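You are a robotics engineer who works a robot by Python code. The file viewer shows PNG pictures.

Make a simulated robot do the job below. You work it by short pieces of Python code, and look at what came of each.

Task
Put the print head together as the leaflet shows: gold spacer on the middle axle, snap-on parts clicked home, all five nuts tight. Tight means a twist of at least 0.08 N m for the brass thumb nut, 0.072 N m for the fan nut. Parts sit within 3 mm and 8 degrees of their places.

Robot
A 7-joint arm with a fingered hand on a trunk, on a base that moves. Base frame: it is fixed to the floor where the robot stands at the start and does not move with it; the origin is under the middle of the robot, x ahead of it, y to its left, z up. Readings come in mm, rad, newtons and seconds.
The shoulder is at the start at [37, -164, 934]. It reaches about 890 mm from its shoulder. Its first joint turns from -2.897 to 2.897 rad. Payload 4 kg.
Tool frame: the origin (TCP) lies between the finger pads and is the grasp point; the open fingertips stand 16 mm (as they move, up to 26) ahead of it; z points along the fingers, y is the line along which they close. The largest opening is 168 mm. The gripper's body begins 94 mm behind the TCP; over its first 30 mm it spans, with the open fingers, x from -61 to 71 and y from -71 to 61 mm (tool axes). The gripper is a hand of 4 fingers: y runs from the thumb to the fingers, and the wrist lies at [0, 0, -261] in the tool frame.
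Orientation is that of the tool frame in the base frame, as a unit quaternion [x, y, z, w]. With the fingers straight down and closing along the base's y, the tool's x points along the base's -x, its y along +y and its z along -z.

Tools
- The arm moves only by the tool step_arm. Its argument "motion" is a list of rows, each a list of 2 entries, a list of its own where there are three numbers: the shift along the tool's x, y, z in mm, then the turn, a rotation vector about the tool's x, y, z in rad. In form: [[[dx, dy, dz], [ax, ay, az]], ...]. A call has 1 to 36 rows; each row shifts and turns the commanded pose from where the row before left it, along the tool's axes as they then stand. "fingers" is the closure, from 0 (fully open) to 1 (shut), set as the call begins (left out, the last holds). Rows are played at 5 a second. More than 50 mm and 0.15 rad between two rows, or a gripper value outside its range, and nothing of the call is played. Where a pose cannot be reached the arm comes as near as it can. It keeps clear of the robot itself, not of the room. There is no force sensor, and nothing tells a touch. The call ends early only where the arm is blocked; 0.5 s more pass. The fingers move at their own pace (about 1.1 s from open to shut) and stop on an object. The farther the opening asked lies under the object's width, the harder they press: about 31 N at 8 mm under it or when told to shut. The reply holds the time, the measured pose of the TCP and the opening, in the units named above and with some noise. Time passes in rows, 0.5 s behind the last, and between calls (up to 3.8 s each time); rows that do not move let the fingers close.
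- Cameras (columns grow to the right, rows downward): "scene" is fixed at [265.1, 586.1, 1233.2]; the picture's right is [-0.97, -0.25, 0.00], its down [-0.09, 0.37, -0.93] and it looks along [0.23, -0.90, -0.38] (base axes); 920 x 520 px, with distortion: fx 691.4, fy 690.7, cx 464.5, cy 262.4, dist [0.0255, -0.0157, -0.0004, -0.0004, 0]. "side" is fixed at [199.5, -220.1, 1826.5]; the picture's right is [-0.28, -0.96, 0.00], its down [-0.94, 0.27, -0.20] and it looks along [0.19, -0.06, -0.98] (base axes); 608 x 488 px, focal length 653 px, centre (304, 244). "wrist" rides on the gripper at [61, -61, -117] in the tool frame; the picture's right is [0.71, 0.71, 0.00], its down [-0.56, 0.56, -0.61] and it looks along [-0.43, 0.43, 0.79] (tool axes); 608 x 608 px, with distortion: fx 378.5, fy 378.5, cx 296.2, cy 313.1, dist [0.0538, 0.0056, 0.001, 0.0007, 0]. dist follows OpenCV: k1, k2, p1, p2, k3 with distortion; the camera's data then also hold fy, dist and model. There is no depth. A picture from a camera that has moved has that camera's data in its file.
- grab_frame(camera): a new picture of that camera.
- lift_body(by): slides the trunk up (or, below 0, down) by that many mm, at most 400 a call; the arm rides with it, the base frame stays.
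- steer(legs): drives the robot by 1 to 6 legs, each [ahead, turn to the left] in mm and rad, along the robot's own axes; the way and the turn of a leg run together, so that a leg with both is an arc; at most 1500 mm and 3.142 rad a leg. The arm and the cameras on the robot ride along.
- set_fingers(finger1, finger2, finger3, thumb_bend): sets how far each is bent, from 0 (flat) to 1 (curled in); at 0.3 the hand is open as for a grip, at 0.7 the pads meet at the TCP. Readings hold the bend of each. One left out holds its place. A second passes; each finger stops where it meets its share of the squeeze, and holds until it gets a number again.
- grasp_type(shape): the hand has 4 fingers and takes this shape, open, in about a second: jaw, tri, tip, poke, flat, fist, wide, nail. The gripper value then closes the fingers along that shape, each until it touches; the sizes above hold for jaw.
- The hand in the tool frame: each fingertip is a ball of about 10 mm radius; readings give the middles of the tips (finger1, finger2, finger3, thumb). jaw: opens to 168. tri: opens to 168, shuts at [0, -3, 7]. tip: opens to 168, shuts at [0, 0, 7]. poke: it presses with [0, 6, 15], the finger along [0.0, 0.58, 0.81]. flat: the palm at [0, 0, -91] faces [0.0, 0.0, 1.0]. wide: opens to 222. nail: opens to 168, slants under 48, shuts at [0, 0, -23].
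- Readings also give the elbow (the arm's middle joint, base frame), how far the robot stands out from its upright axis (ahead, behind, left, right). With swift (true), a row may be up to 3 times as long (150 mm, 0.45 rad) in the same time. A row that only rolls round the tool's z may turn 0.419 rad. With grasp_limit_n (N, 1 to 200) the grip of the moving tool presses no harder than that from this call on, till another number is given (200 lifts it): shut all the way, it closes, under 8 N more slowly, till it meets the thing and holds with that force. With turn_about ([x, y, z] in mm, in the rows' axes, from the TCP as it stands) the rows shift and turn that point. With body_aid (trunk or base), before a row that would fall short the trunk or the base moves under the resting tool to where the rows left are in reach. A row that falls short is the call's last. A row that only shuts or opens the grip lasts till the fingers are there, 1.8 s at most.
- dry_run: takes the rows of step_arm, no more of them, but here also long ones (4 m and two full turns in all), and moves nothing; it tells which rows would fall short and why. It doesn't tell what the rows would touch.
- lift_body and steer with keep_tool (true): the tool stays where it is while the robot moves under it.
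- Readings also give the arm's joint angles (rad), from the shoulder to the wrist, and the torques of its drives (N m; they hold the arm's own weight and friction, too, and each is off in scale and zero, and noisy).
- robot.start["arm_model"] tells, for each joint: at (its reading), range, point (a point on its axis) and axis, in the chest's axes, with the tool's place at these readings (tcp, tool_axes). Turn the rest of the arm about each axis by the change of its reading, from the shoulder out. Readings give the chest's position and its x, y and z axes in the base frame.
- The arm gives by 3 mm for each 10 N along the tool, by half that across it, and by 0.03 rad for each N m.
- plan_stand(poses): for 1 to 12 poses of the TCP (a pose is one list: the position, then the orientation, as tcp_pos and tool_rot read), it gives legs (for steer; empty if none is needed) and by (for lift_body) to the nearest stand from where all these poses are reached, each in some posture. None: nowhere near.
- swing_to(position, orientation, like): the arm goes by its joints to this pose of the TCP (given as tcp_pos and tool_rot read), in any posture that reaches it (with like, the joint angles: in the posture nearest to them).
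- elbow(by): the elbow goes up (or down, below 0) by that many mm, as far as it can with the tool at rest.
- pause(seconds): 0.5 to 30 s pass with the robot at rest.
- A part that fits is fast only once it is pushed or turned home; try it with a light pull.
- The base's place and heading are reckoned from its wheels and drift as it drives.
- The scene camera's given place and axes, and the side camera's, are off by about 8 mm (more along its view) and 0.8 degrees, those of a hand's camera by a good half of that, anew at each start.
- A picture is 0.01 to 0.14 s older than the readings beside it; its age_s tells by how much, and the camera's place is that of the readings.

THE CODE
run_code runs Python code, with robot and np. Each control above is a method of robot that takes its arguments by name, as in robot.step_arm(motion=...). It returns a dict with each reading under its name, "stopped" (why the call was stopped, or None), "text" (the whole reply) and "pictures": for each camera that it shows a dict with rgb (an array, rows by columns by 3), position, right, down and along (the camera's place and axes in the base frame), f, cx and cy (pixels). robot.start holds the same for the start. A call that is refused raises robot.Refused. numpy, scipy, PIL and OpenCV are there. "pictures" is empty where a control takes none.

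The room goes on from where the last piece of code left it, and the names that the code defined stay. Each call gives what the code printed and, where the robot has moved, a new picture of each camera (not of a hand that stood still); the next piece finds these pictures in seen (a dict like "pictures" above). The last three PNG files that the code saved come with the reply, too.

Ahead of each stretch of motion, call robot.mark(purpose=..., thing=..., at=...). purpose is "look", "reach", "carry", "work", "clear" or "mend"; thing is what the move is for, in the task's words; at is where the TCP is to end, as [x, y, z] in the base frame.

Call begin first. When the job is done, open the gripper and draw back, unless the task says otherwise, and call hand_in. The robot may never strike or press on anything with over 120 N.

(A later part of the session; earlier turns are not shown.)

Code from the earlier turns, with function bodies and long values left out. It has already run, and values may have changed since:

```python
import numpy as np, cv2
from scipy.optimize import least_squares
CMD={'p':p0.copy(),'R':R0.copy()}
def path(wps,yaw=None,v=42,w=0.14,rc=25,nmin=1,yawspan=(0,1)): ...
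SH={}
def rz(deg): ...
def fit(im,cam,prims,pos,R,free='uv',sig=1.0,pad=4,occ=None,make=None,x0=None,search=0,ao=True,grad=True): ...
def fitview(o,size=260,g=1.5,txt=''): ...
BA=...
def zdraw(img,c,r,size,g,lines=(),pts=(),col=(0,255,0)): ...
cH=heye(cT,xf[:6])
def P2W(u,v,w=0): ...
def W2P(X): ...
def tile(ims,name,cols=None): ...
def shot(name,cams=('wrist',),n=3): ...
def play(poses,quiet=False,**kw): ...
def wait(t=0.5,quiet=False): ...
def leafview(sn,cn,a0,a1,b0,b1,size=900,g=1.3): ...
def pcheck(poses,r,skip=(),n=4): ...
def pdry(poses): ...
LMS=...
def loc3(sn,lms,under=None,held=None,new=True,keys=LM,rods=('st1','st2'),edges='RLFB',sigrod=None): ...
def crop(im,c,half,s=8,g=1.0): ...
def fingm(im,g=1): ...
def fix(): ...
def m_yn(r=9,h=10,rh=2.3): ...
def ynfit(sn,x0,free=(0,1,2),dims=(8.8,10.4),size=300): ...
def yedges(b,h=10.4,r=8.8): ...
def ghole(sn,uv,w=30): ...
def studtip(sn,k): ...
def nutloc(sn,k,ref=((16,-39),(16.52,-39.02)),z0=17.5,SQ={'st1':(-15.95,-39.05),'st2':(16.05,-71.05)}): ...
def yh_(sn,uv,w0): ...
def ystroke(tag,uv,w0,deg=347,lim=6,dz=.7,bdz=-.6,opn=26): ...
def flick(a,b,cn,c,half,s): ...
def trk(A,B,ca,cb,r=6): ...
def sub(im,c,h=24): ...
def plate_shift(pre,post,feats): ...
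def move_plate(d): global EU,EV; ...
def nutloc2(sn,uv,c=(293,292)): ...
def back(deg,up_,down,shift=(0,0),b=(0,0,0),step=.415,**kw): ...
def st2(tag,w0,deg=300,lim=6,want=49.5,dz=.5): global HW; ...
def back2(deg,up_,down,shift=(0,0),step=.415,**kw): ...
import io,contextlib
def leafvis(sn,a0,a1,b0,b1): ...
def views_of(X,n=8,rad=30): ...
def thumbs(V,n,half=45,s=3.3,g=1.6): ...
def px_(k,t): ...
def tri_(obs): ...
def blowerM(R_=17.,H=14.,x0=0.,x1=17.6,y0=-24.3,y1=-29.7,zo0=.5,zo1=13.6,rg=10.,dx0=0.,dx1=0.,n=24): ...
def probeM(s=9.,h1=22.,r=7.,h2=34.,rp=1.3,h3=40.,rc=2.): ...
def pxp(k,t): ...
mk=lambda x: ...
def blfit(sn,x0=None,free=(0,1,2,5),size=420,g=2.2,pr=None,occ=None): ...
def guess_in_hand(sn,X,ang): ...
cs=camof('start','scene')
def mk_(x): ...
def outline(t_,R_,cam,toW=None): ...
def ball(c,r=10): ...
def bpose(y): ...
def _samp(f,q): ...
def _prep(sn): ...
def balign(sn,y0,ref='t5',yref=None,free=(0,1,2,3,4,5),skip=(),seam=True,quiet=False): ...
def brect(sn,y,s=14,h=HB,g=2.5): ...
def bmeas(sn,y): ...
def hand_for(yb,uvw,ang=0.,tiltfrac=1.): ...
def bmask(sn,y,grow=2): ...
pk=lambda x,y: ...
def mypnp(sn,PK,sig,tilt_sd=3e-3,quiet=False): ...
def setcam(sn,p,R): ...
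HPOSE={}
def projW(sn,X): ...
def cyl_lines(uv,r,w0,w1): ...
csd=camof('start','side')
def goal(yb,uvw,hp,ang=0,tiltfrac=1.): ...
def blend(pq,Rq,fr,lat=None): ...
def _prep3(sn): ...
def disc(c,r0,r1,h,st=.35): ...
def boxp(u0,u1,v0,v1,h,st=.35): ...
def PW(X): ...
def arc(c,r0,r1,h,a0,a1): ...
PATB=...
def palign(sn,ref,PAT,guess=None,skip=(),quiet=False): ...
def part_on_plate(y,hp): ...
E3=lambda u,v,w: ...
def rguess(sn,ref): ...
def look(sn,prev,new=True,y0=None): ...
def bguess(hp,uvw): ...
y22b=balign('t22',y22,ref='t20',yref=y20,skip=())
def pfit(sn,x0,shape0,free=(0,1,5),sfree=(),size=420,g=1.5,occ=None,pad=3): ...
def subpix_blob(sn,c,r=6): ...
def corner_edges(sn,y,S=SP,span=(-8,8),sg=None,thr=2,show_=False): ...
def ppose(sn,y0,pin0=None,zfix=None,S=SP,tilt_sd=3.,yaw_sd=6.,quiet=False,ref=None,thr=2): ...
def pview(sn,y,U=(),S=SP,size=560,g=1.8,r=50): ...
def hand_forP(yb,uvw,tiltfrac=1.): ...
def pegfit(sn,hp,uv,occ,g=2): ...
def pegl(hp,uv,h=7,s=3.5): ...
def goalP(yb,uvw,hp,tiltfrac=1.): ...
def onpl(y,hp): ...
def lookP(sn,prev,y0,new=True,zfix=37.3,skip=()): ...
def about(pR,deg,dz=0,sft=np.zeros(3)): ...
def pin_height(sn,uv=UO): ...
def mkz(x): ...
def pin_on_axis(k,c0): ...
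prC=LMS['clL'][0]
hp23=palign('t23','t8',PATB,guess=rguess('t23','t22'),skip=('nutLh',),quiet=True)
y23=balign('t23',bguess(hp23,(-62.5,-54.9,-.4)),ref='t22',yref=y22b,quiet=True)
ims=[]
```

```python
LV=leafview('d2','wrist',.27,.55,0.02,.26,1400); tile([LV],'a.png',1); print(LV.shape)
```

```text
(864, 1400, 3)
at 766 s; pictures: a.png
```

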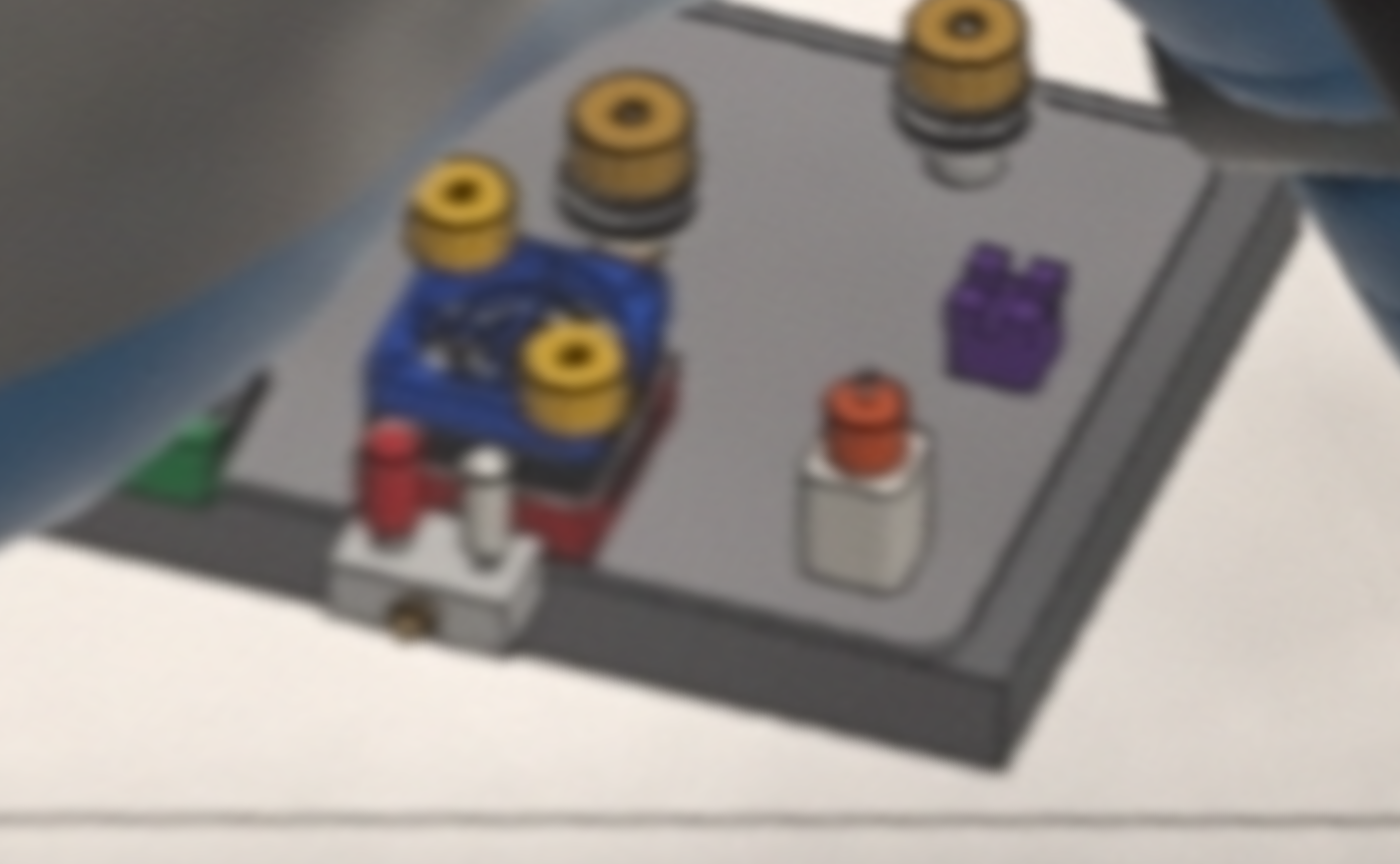

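```python
KP={'nutR':((45,40,31),(967,24)),'nutM':((0,0,31),(632,112)),'yn1':((-16,-39,40.7),(461,192)),'yn2':((16,-71,40.7),(575,356)),'orange':((63,-57,33.2),(866,400)),'clip':((68,-3.2,16.3),(1008,284)),
'jigT':((95,-78,-3),(1008,682)),'jigB':((95,-78,-24.5),(1003,770)),'probeB':((63+7.9,-57-7.9,0),(897,592)),'clipB':((68+7.3,-3.2-7.3,0),(1036,392)),'sinkB':((21,-76,0),(590,562)),'outlet':((-44.4,-84.5,13.6),(205,450))}
X_=np.array([v[0] for v in KP.values()],float); U_=np.array([v[1] for v in KP.values()],float); M_=np.c_[X_,np.ones(len(X_))]
f=lambda x,M=M_:(M@x[:8].reshape(4,2))/(1+M[:,:3]@x[8:])[:,None]
x0=np.r_[np.linalg.lstsq(M_,U_,rcond=None)[0].ravel(),0,0,0]
o=least_squares(lambda x:np.r_[(f(x)-U_).ravel(),x[8:]/3e-4],x0,loss='soft_l1',f_scale=3); print({k:e.round(0).tolist() for k,e in zip(KP,f(o.x)-U_)})
for nm,uv,px in (('red',(-8,-94),(392,439)),('white',(8.7,-94),(487,465)),('block corner',(16.2,-103),(513,597))):
    s_=least_squares(lambda x:np.r_[f(o.x,np.array([[x[0],x[1],x[2],1]]))[0]-px,(x[:2]-uv)*8],[*uv,30]); print(nm,s_.x.round(1))
# the real ones, from two wrist views
def tri2(obs):
    A=np.zeros((3,3)); b=np.zeros(3)
    for k,uv in obs:
        p_,R_=HPOSE[k]; d=R_@cH.ray(np.array(uv,float)); d/=np.linalg.norm(d); c_=p_+R_@cH.t; M=np.eye(3)-np.outer(d,d); A+=M; b+=M@c_
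    return W2P(np.linalg.solve(A,b)).round(1)
print('real red',tri2([('t8',pk(1010,817)),('u8',(275+203/5,-10+253/5))]),'white',tri2([('t8',pk(1103,546)),('u8',(275+70/5,-10+485/5))]))
```

```text
{'nutR': [2.0, 0.0], 'nutM': [-0.0, 1.0], 'yn1': [-2.0, 1.0], 'yn2': [-1.0, 0.0], 'orange': [3.0, 0.0], 'clip': [0.0, -2.0], 'jigT': [-3.0, -1.0], 'jigB': [1.0, 5.0], 'probeB': [-0.0, -4.0], 'clipB': [-3.0, -0.0], 'sinkB': [4.0, 1.0], 'outlet': [-0.0, -2.0]}
red [ -7.9 -94.   34.3]
white [  8.8 -94.   33.5]
block corner [  16.4 -102.9   13.7]
real red [ -7.7 -94.2  31.6] white [  8.1 -95.2  31.8]
at 766 s; pictures: none, as the robot has not moved
```

```python
pk8=lambda x,y:(275+x/5,-10+y/5)
pairs={'red':(pk(1010,817),pk8(203,253)),'white':(pk(1103,546),pk8(70,485)),'yn1':(pk(201,929),pk8(928,630)),'yn2':(pk(767,379),pk8(296,803)),'hFL':(pk(654,911),pk8(541,332)),'hBR':(pk(224,325),pk8(591,970)),'cross':(pk(457,640),pk8(563,675))}
for nm,(a,b) in pairs.items(): print(nm,tri2([('t8',a),('u8',b)]))
sc_=SH['u16f']['scene']; q=cs.proj(P2W(4,-85,28)[None])[0]
L=[cs.proj(l) for l in cyl_lines((16,-71),8.9,30.3,40.7)[1:]+cyl_lines((-7.7,-94.2),4.8,12,34)[1:]+cyl_lines((8.3,-95.1),4,12,33.7)[1:]+cyl_lines((-16,-39),8.9,30.3,40.7)[1:]]
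for h in (13.7,): L.append(cs.proj(np.array([P2W(a,b,h) for a,b in ((-16.2,-103),(16.2,-103),(16.2,-85),(-16.2,-85),(-16.2,-103))])))
tile([zdraw(sc_['rgb'],np.round(q).astype(int)-[8,0],32,900,1.8,L)],'a.png',1)
```

```text
red [ -7.7 -94.2  31.6]
white [  8.1 -95.2  31.8]
yn1 [-16.2 -38.9  39.6]
yn2 [ 16.  -70.8  39.5]
hFL [-16.1 -71.3  28.8]
hBR [ 15.8 -39.4  30.1]
cross [ -0.2 -55.3  26.9]
at 766 s; pictures: a.png
```

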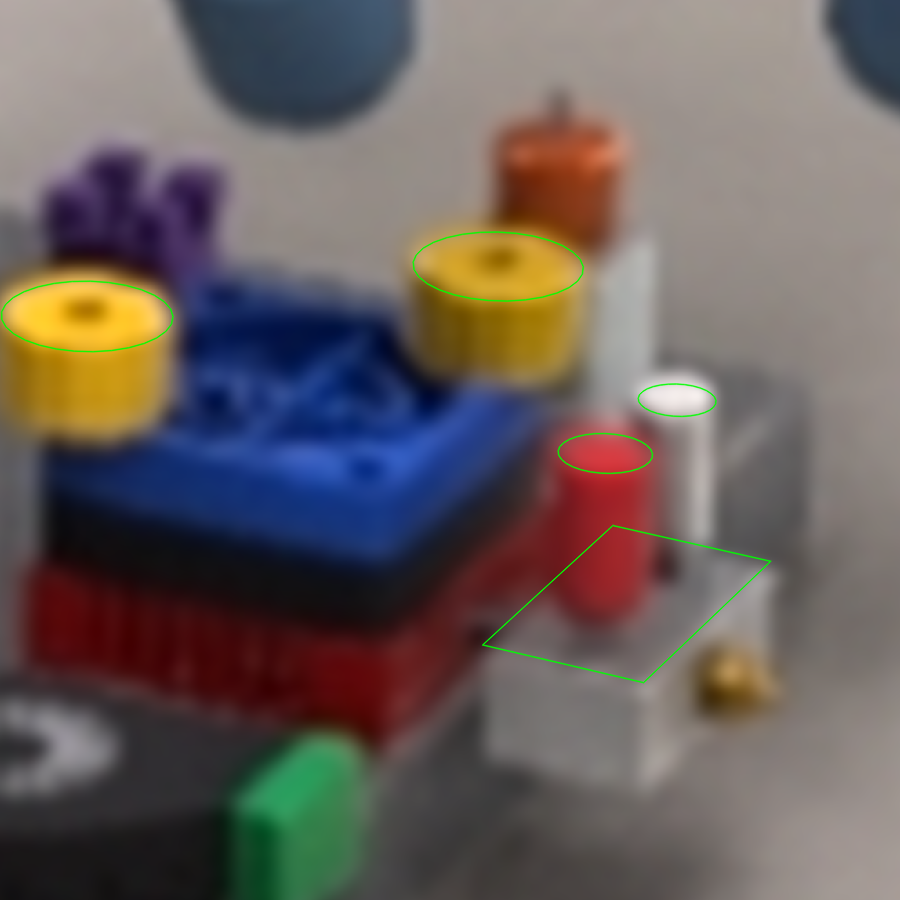

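```python
pa=CMD['p'].copy(); end=np.array([385.,-470.,773+215.])
ps,y=path([pa+[0,0,60],end],None,rc=45)
print(len(ps),pcheck(ps[:2],45),pcheck(ps[1:],94),pdry(ps))
robot.mark(purpose='clear',thing='print head',at=[float(v) for v in end])
r=play(ps,fingers=0.0)
r=wait(1.0,quiet=True)
sh=shot('end',cams=('wrist','scene','side'),n=8)
q=cs.proj(P2W(0,-15,10)[None])[0]; q2=csd.proj(P2W(0,-20,10)[None])[0]
tile([crop(sh['scene']['f32'],q,85,5,1.7)[:850,:850],crop(sh['side']['f32'],q2,70.9,6,1.6)[:850,:850]],'a.png',2)
tile([np.hstack([SH['start']['scene']['rgb'],sh['scene']['rgb']])],'b.png',1)
tile([np.hstack([SH['start']['side']['rgb'],sh['side']['rgb']])],'c.png',1)
```

```text
6 [(19.2, 'yn2M'), (22.8, 'st2'), (25.2, 'yn1M'), (355.7, 'wall')] [(28.7, 'yn1M'), (30.2, 'st1'), (39.9, 'fanM'), (81.9, 'yn2M')] every row is in reach
t 767.3 stopped None tcp [ 386.5 -471.   987.2] d [ 1.5 -1.  -0.8] w 166.8 bend [0.3, 0.3, 0.3, 0.31] 
   tips [[93.7, -0.2, 6.4], [0.7, 92.9, 7.1], [-94.0, 0.5, 6.8], [-0.1, -92.7, 6.2]] tq [0.13, -0.53, -5.85, -6.2, 0.08, -0.04, -0.05]
at 768 s; pictures: scene, wrist, side, a.png, b.png, c.png
```

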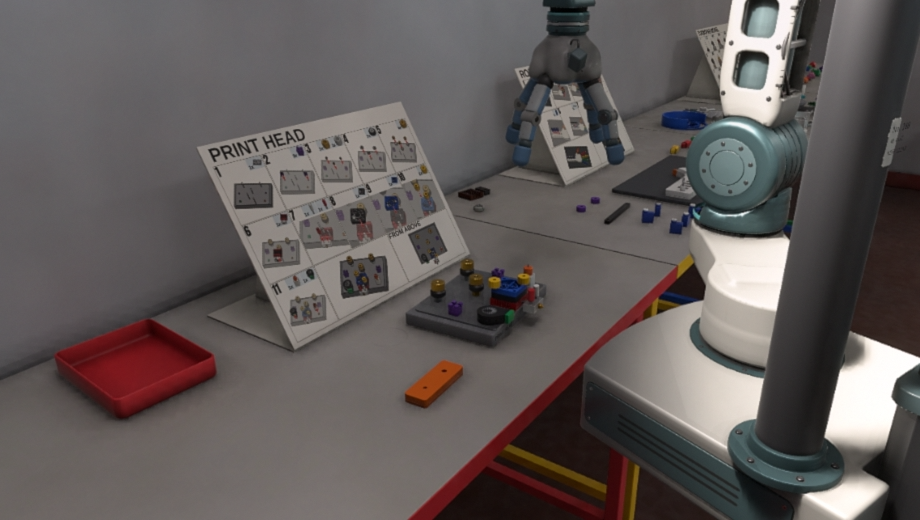

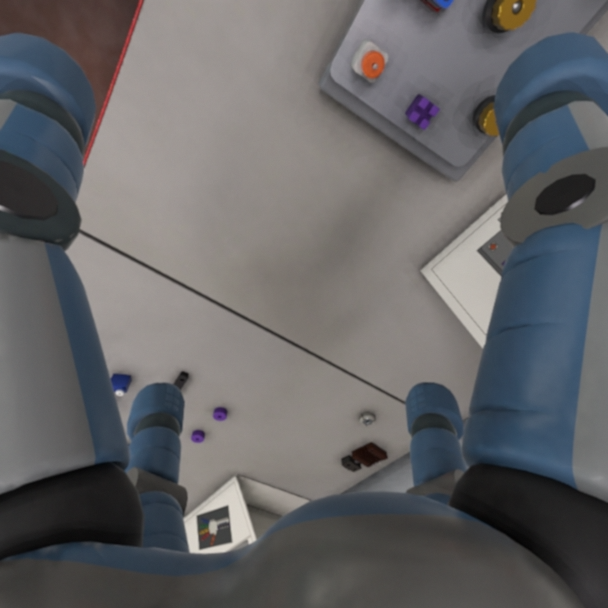

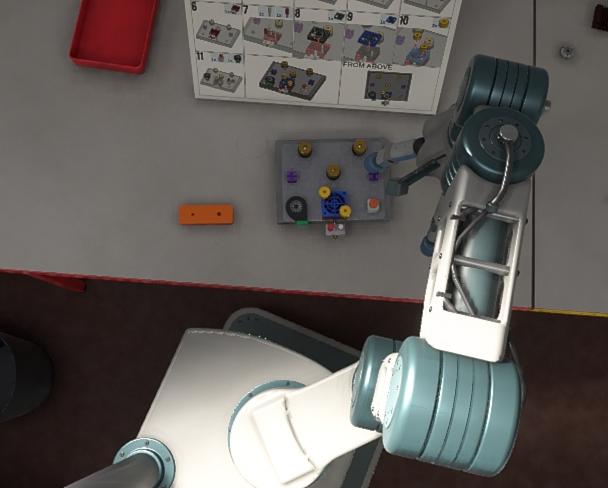

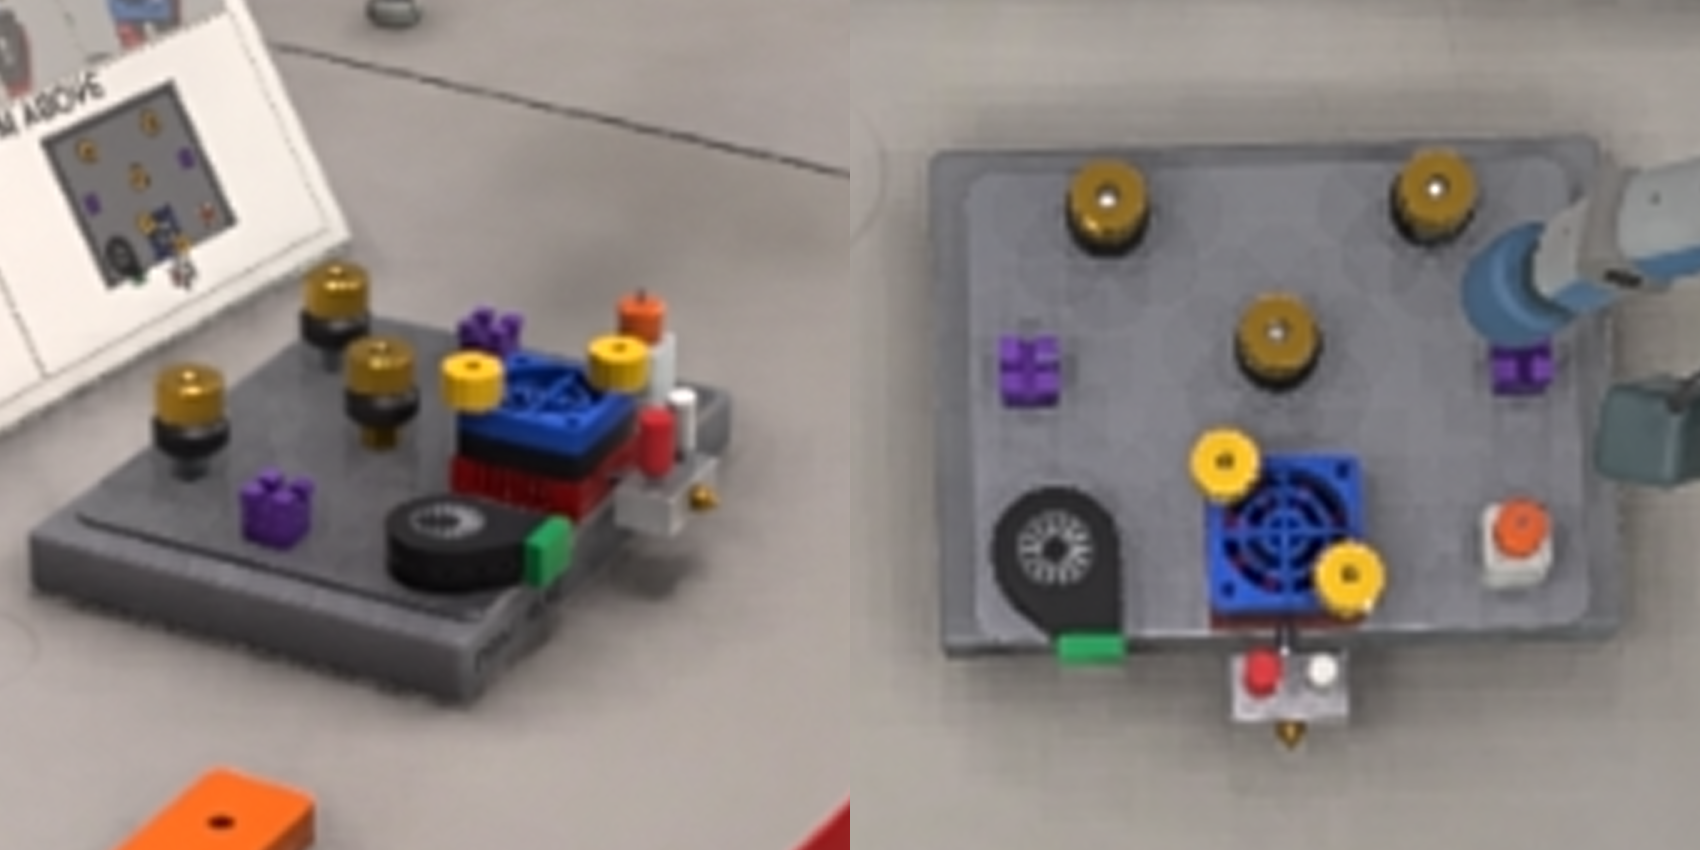

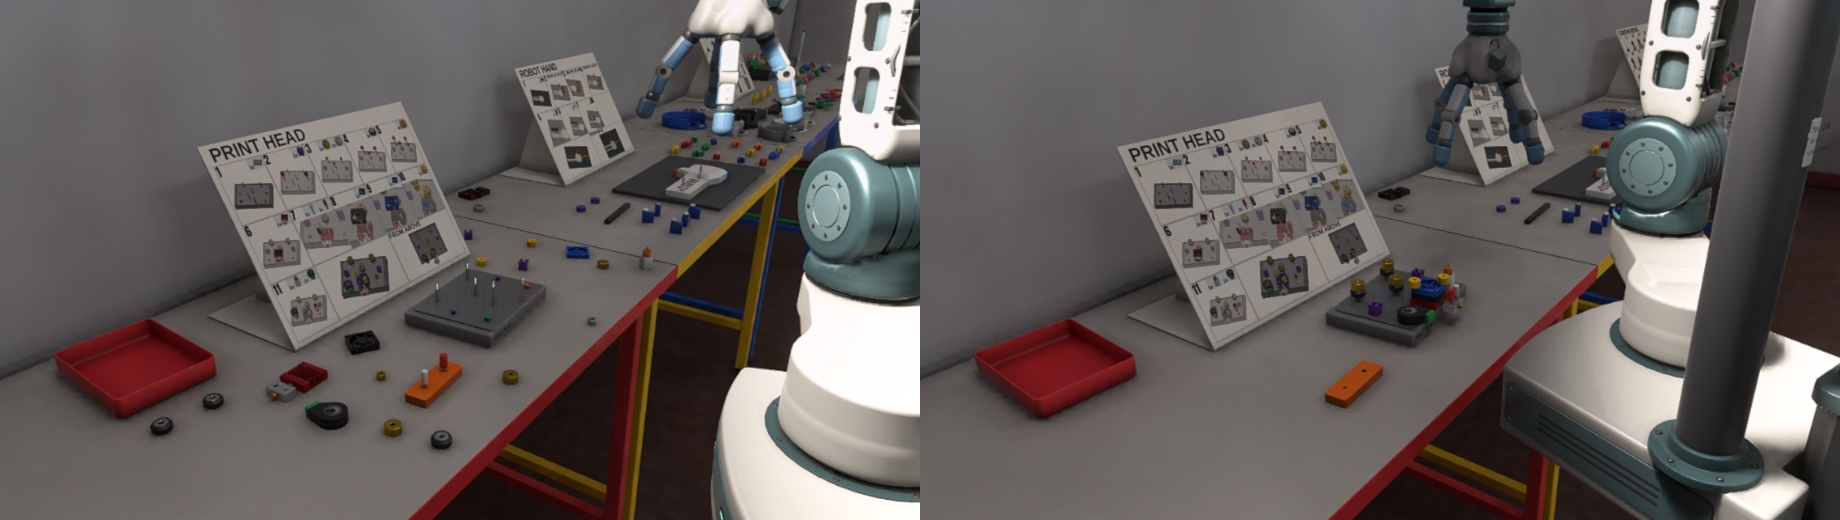

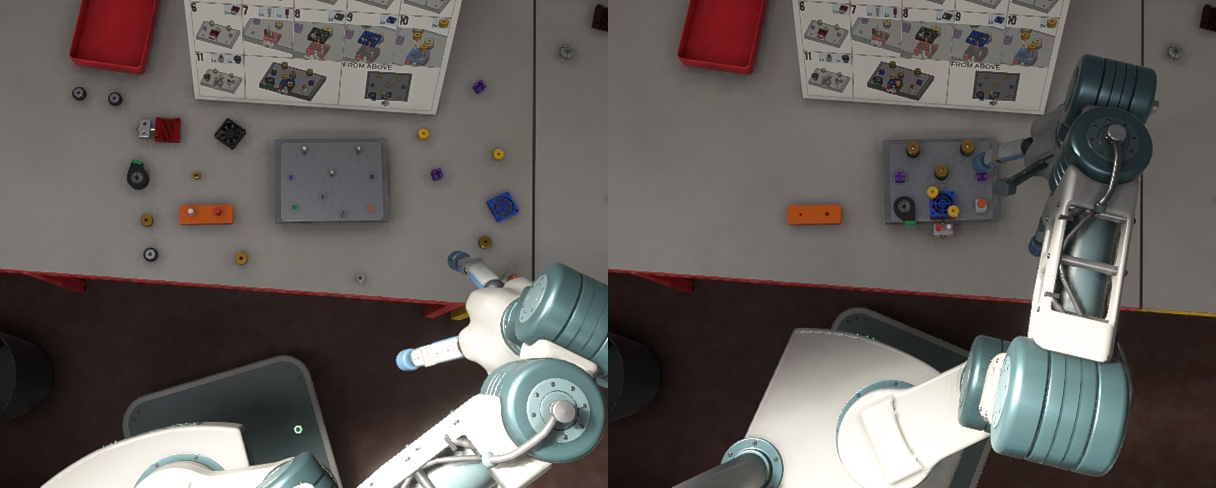

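Request:
hand_in()

```text
Handed in.
```

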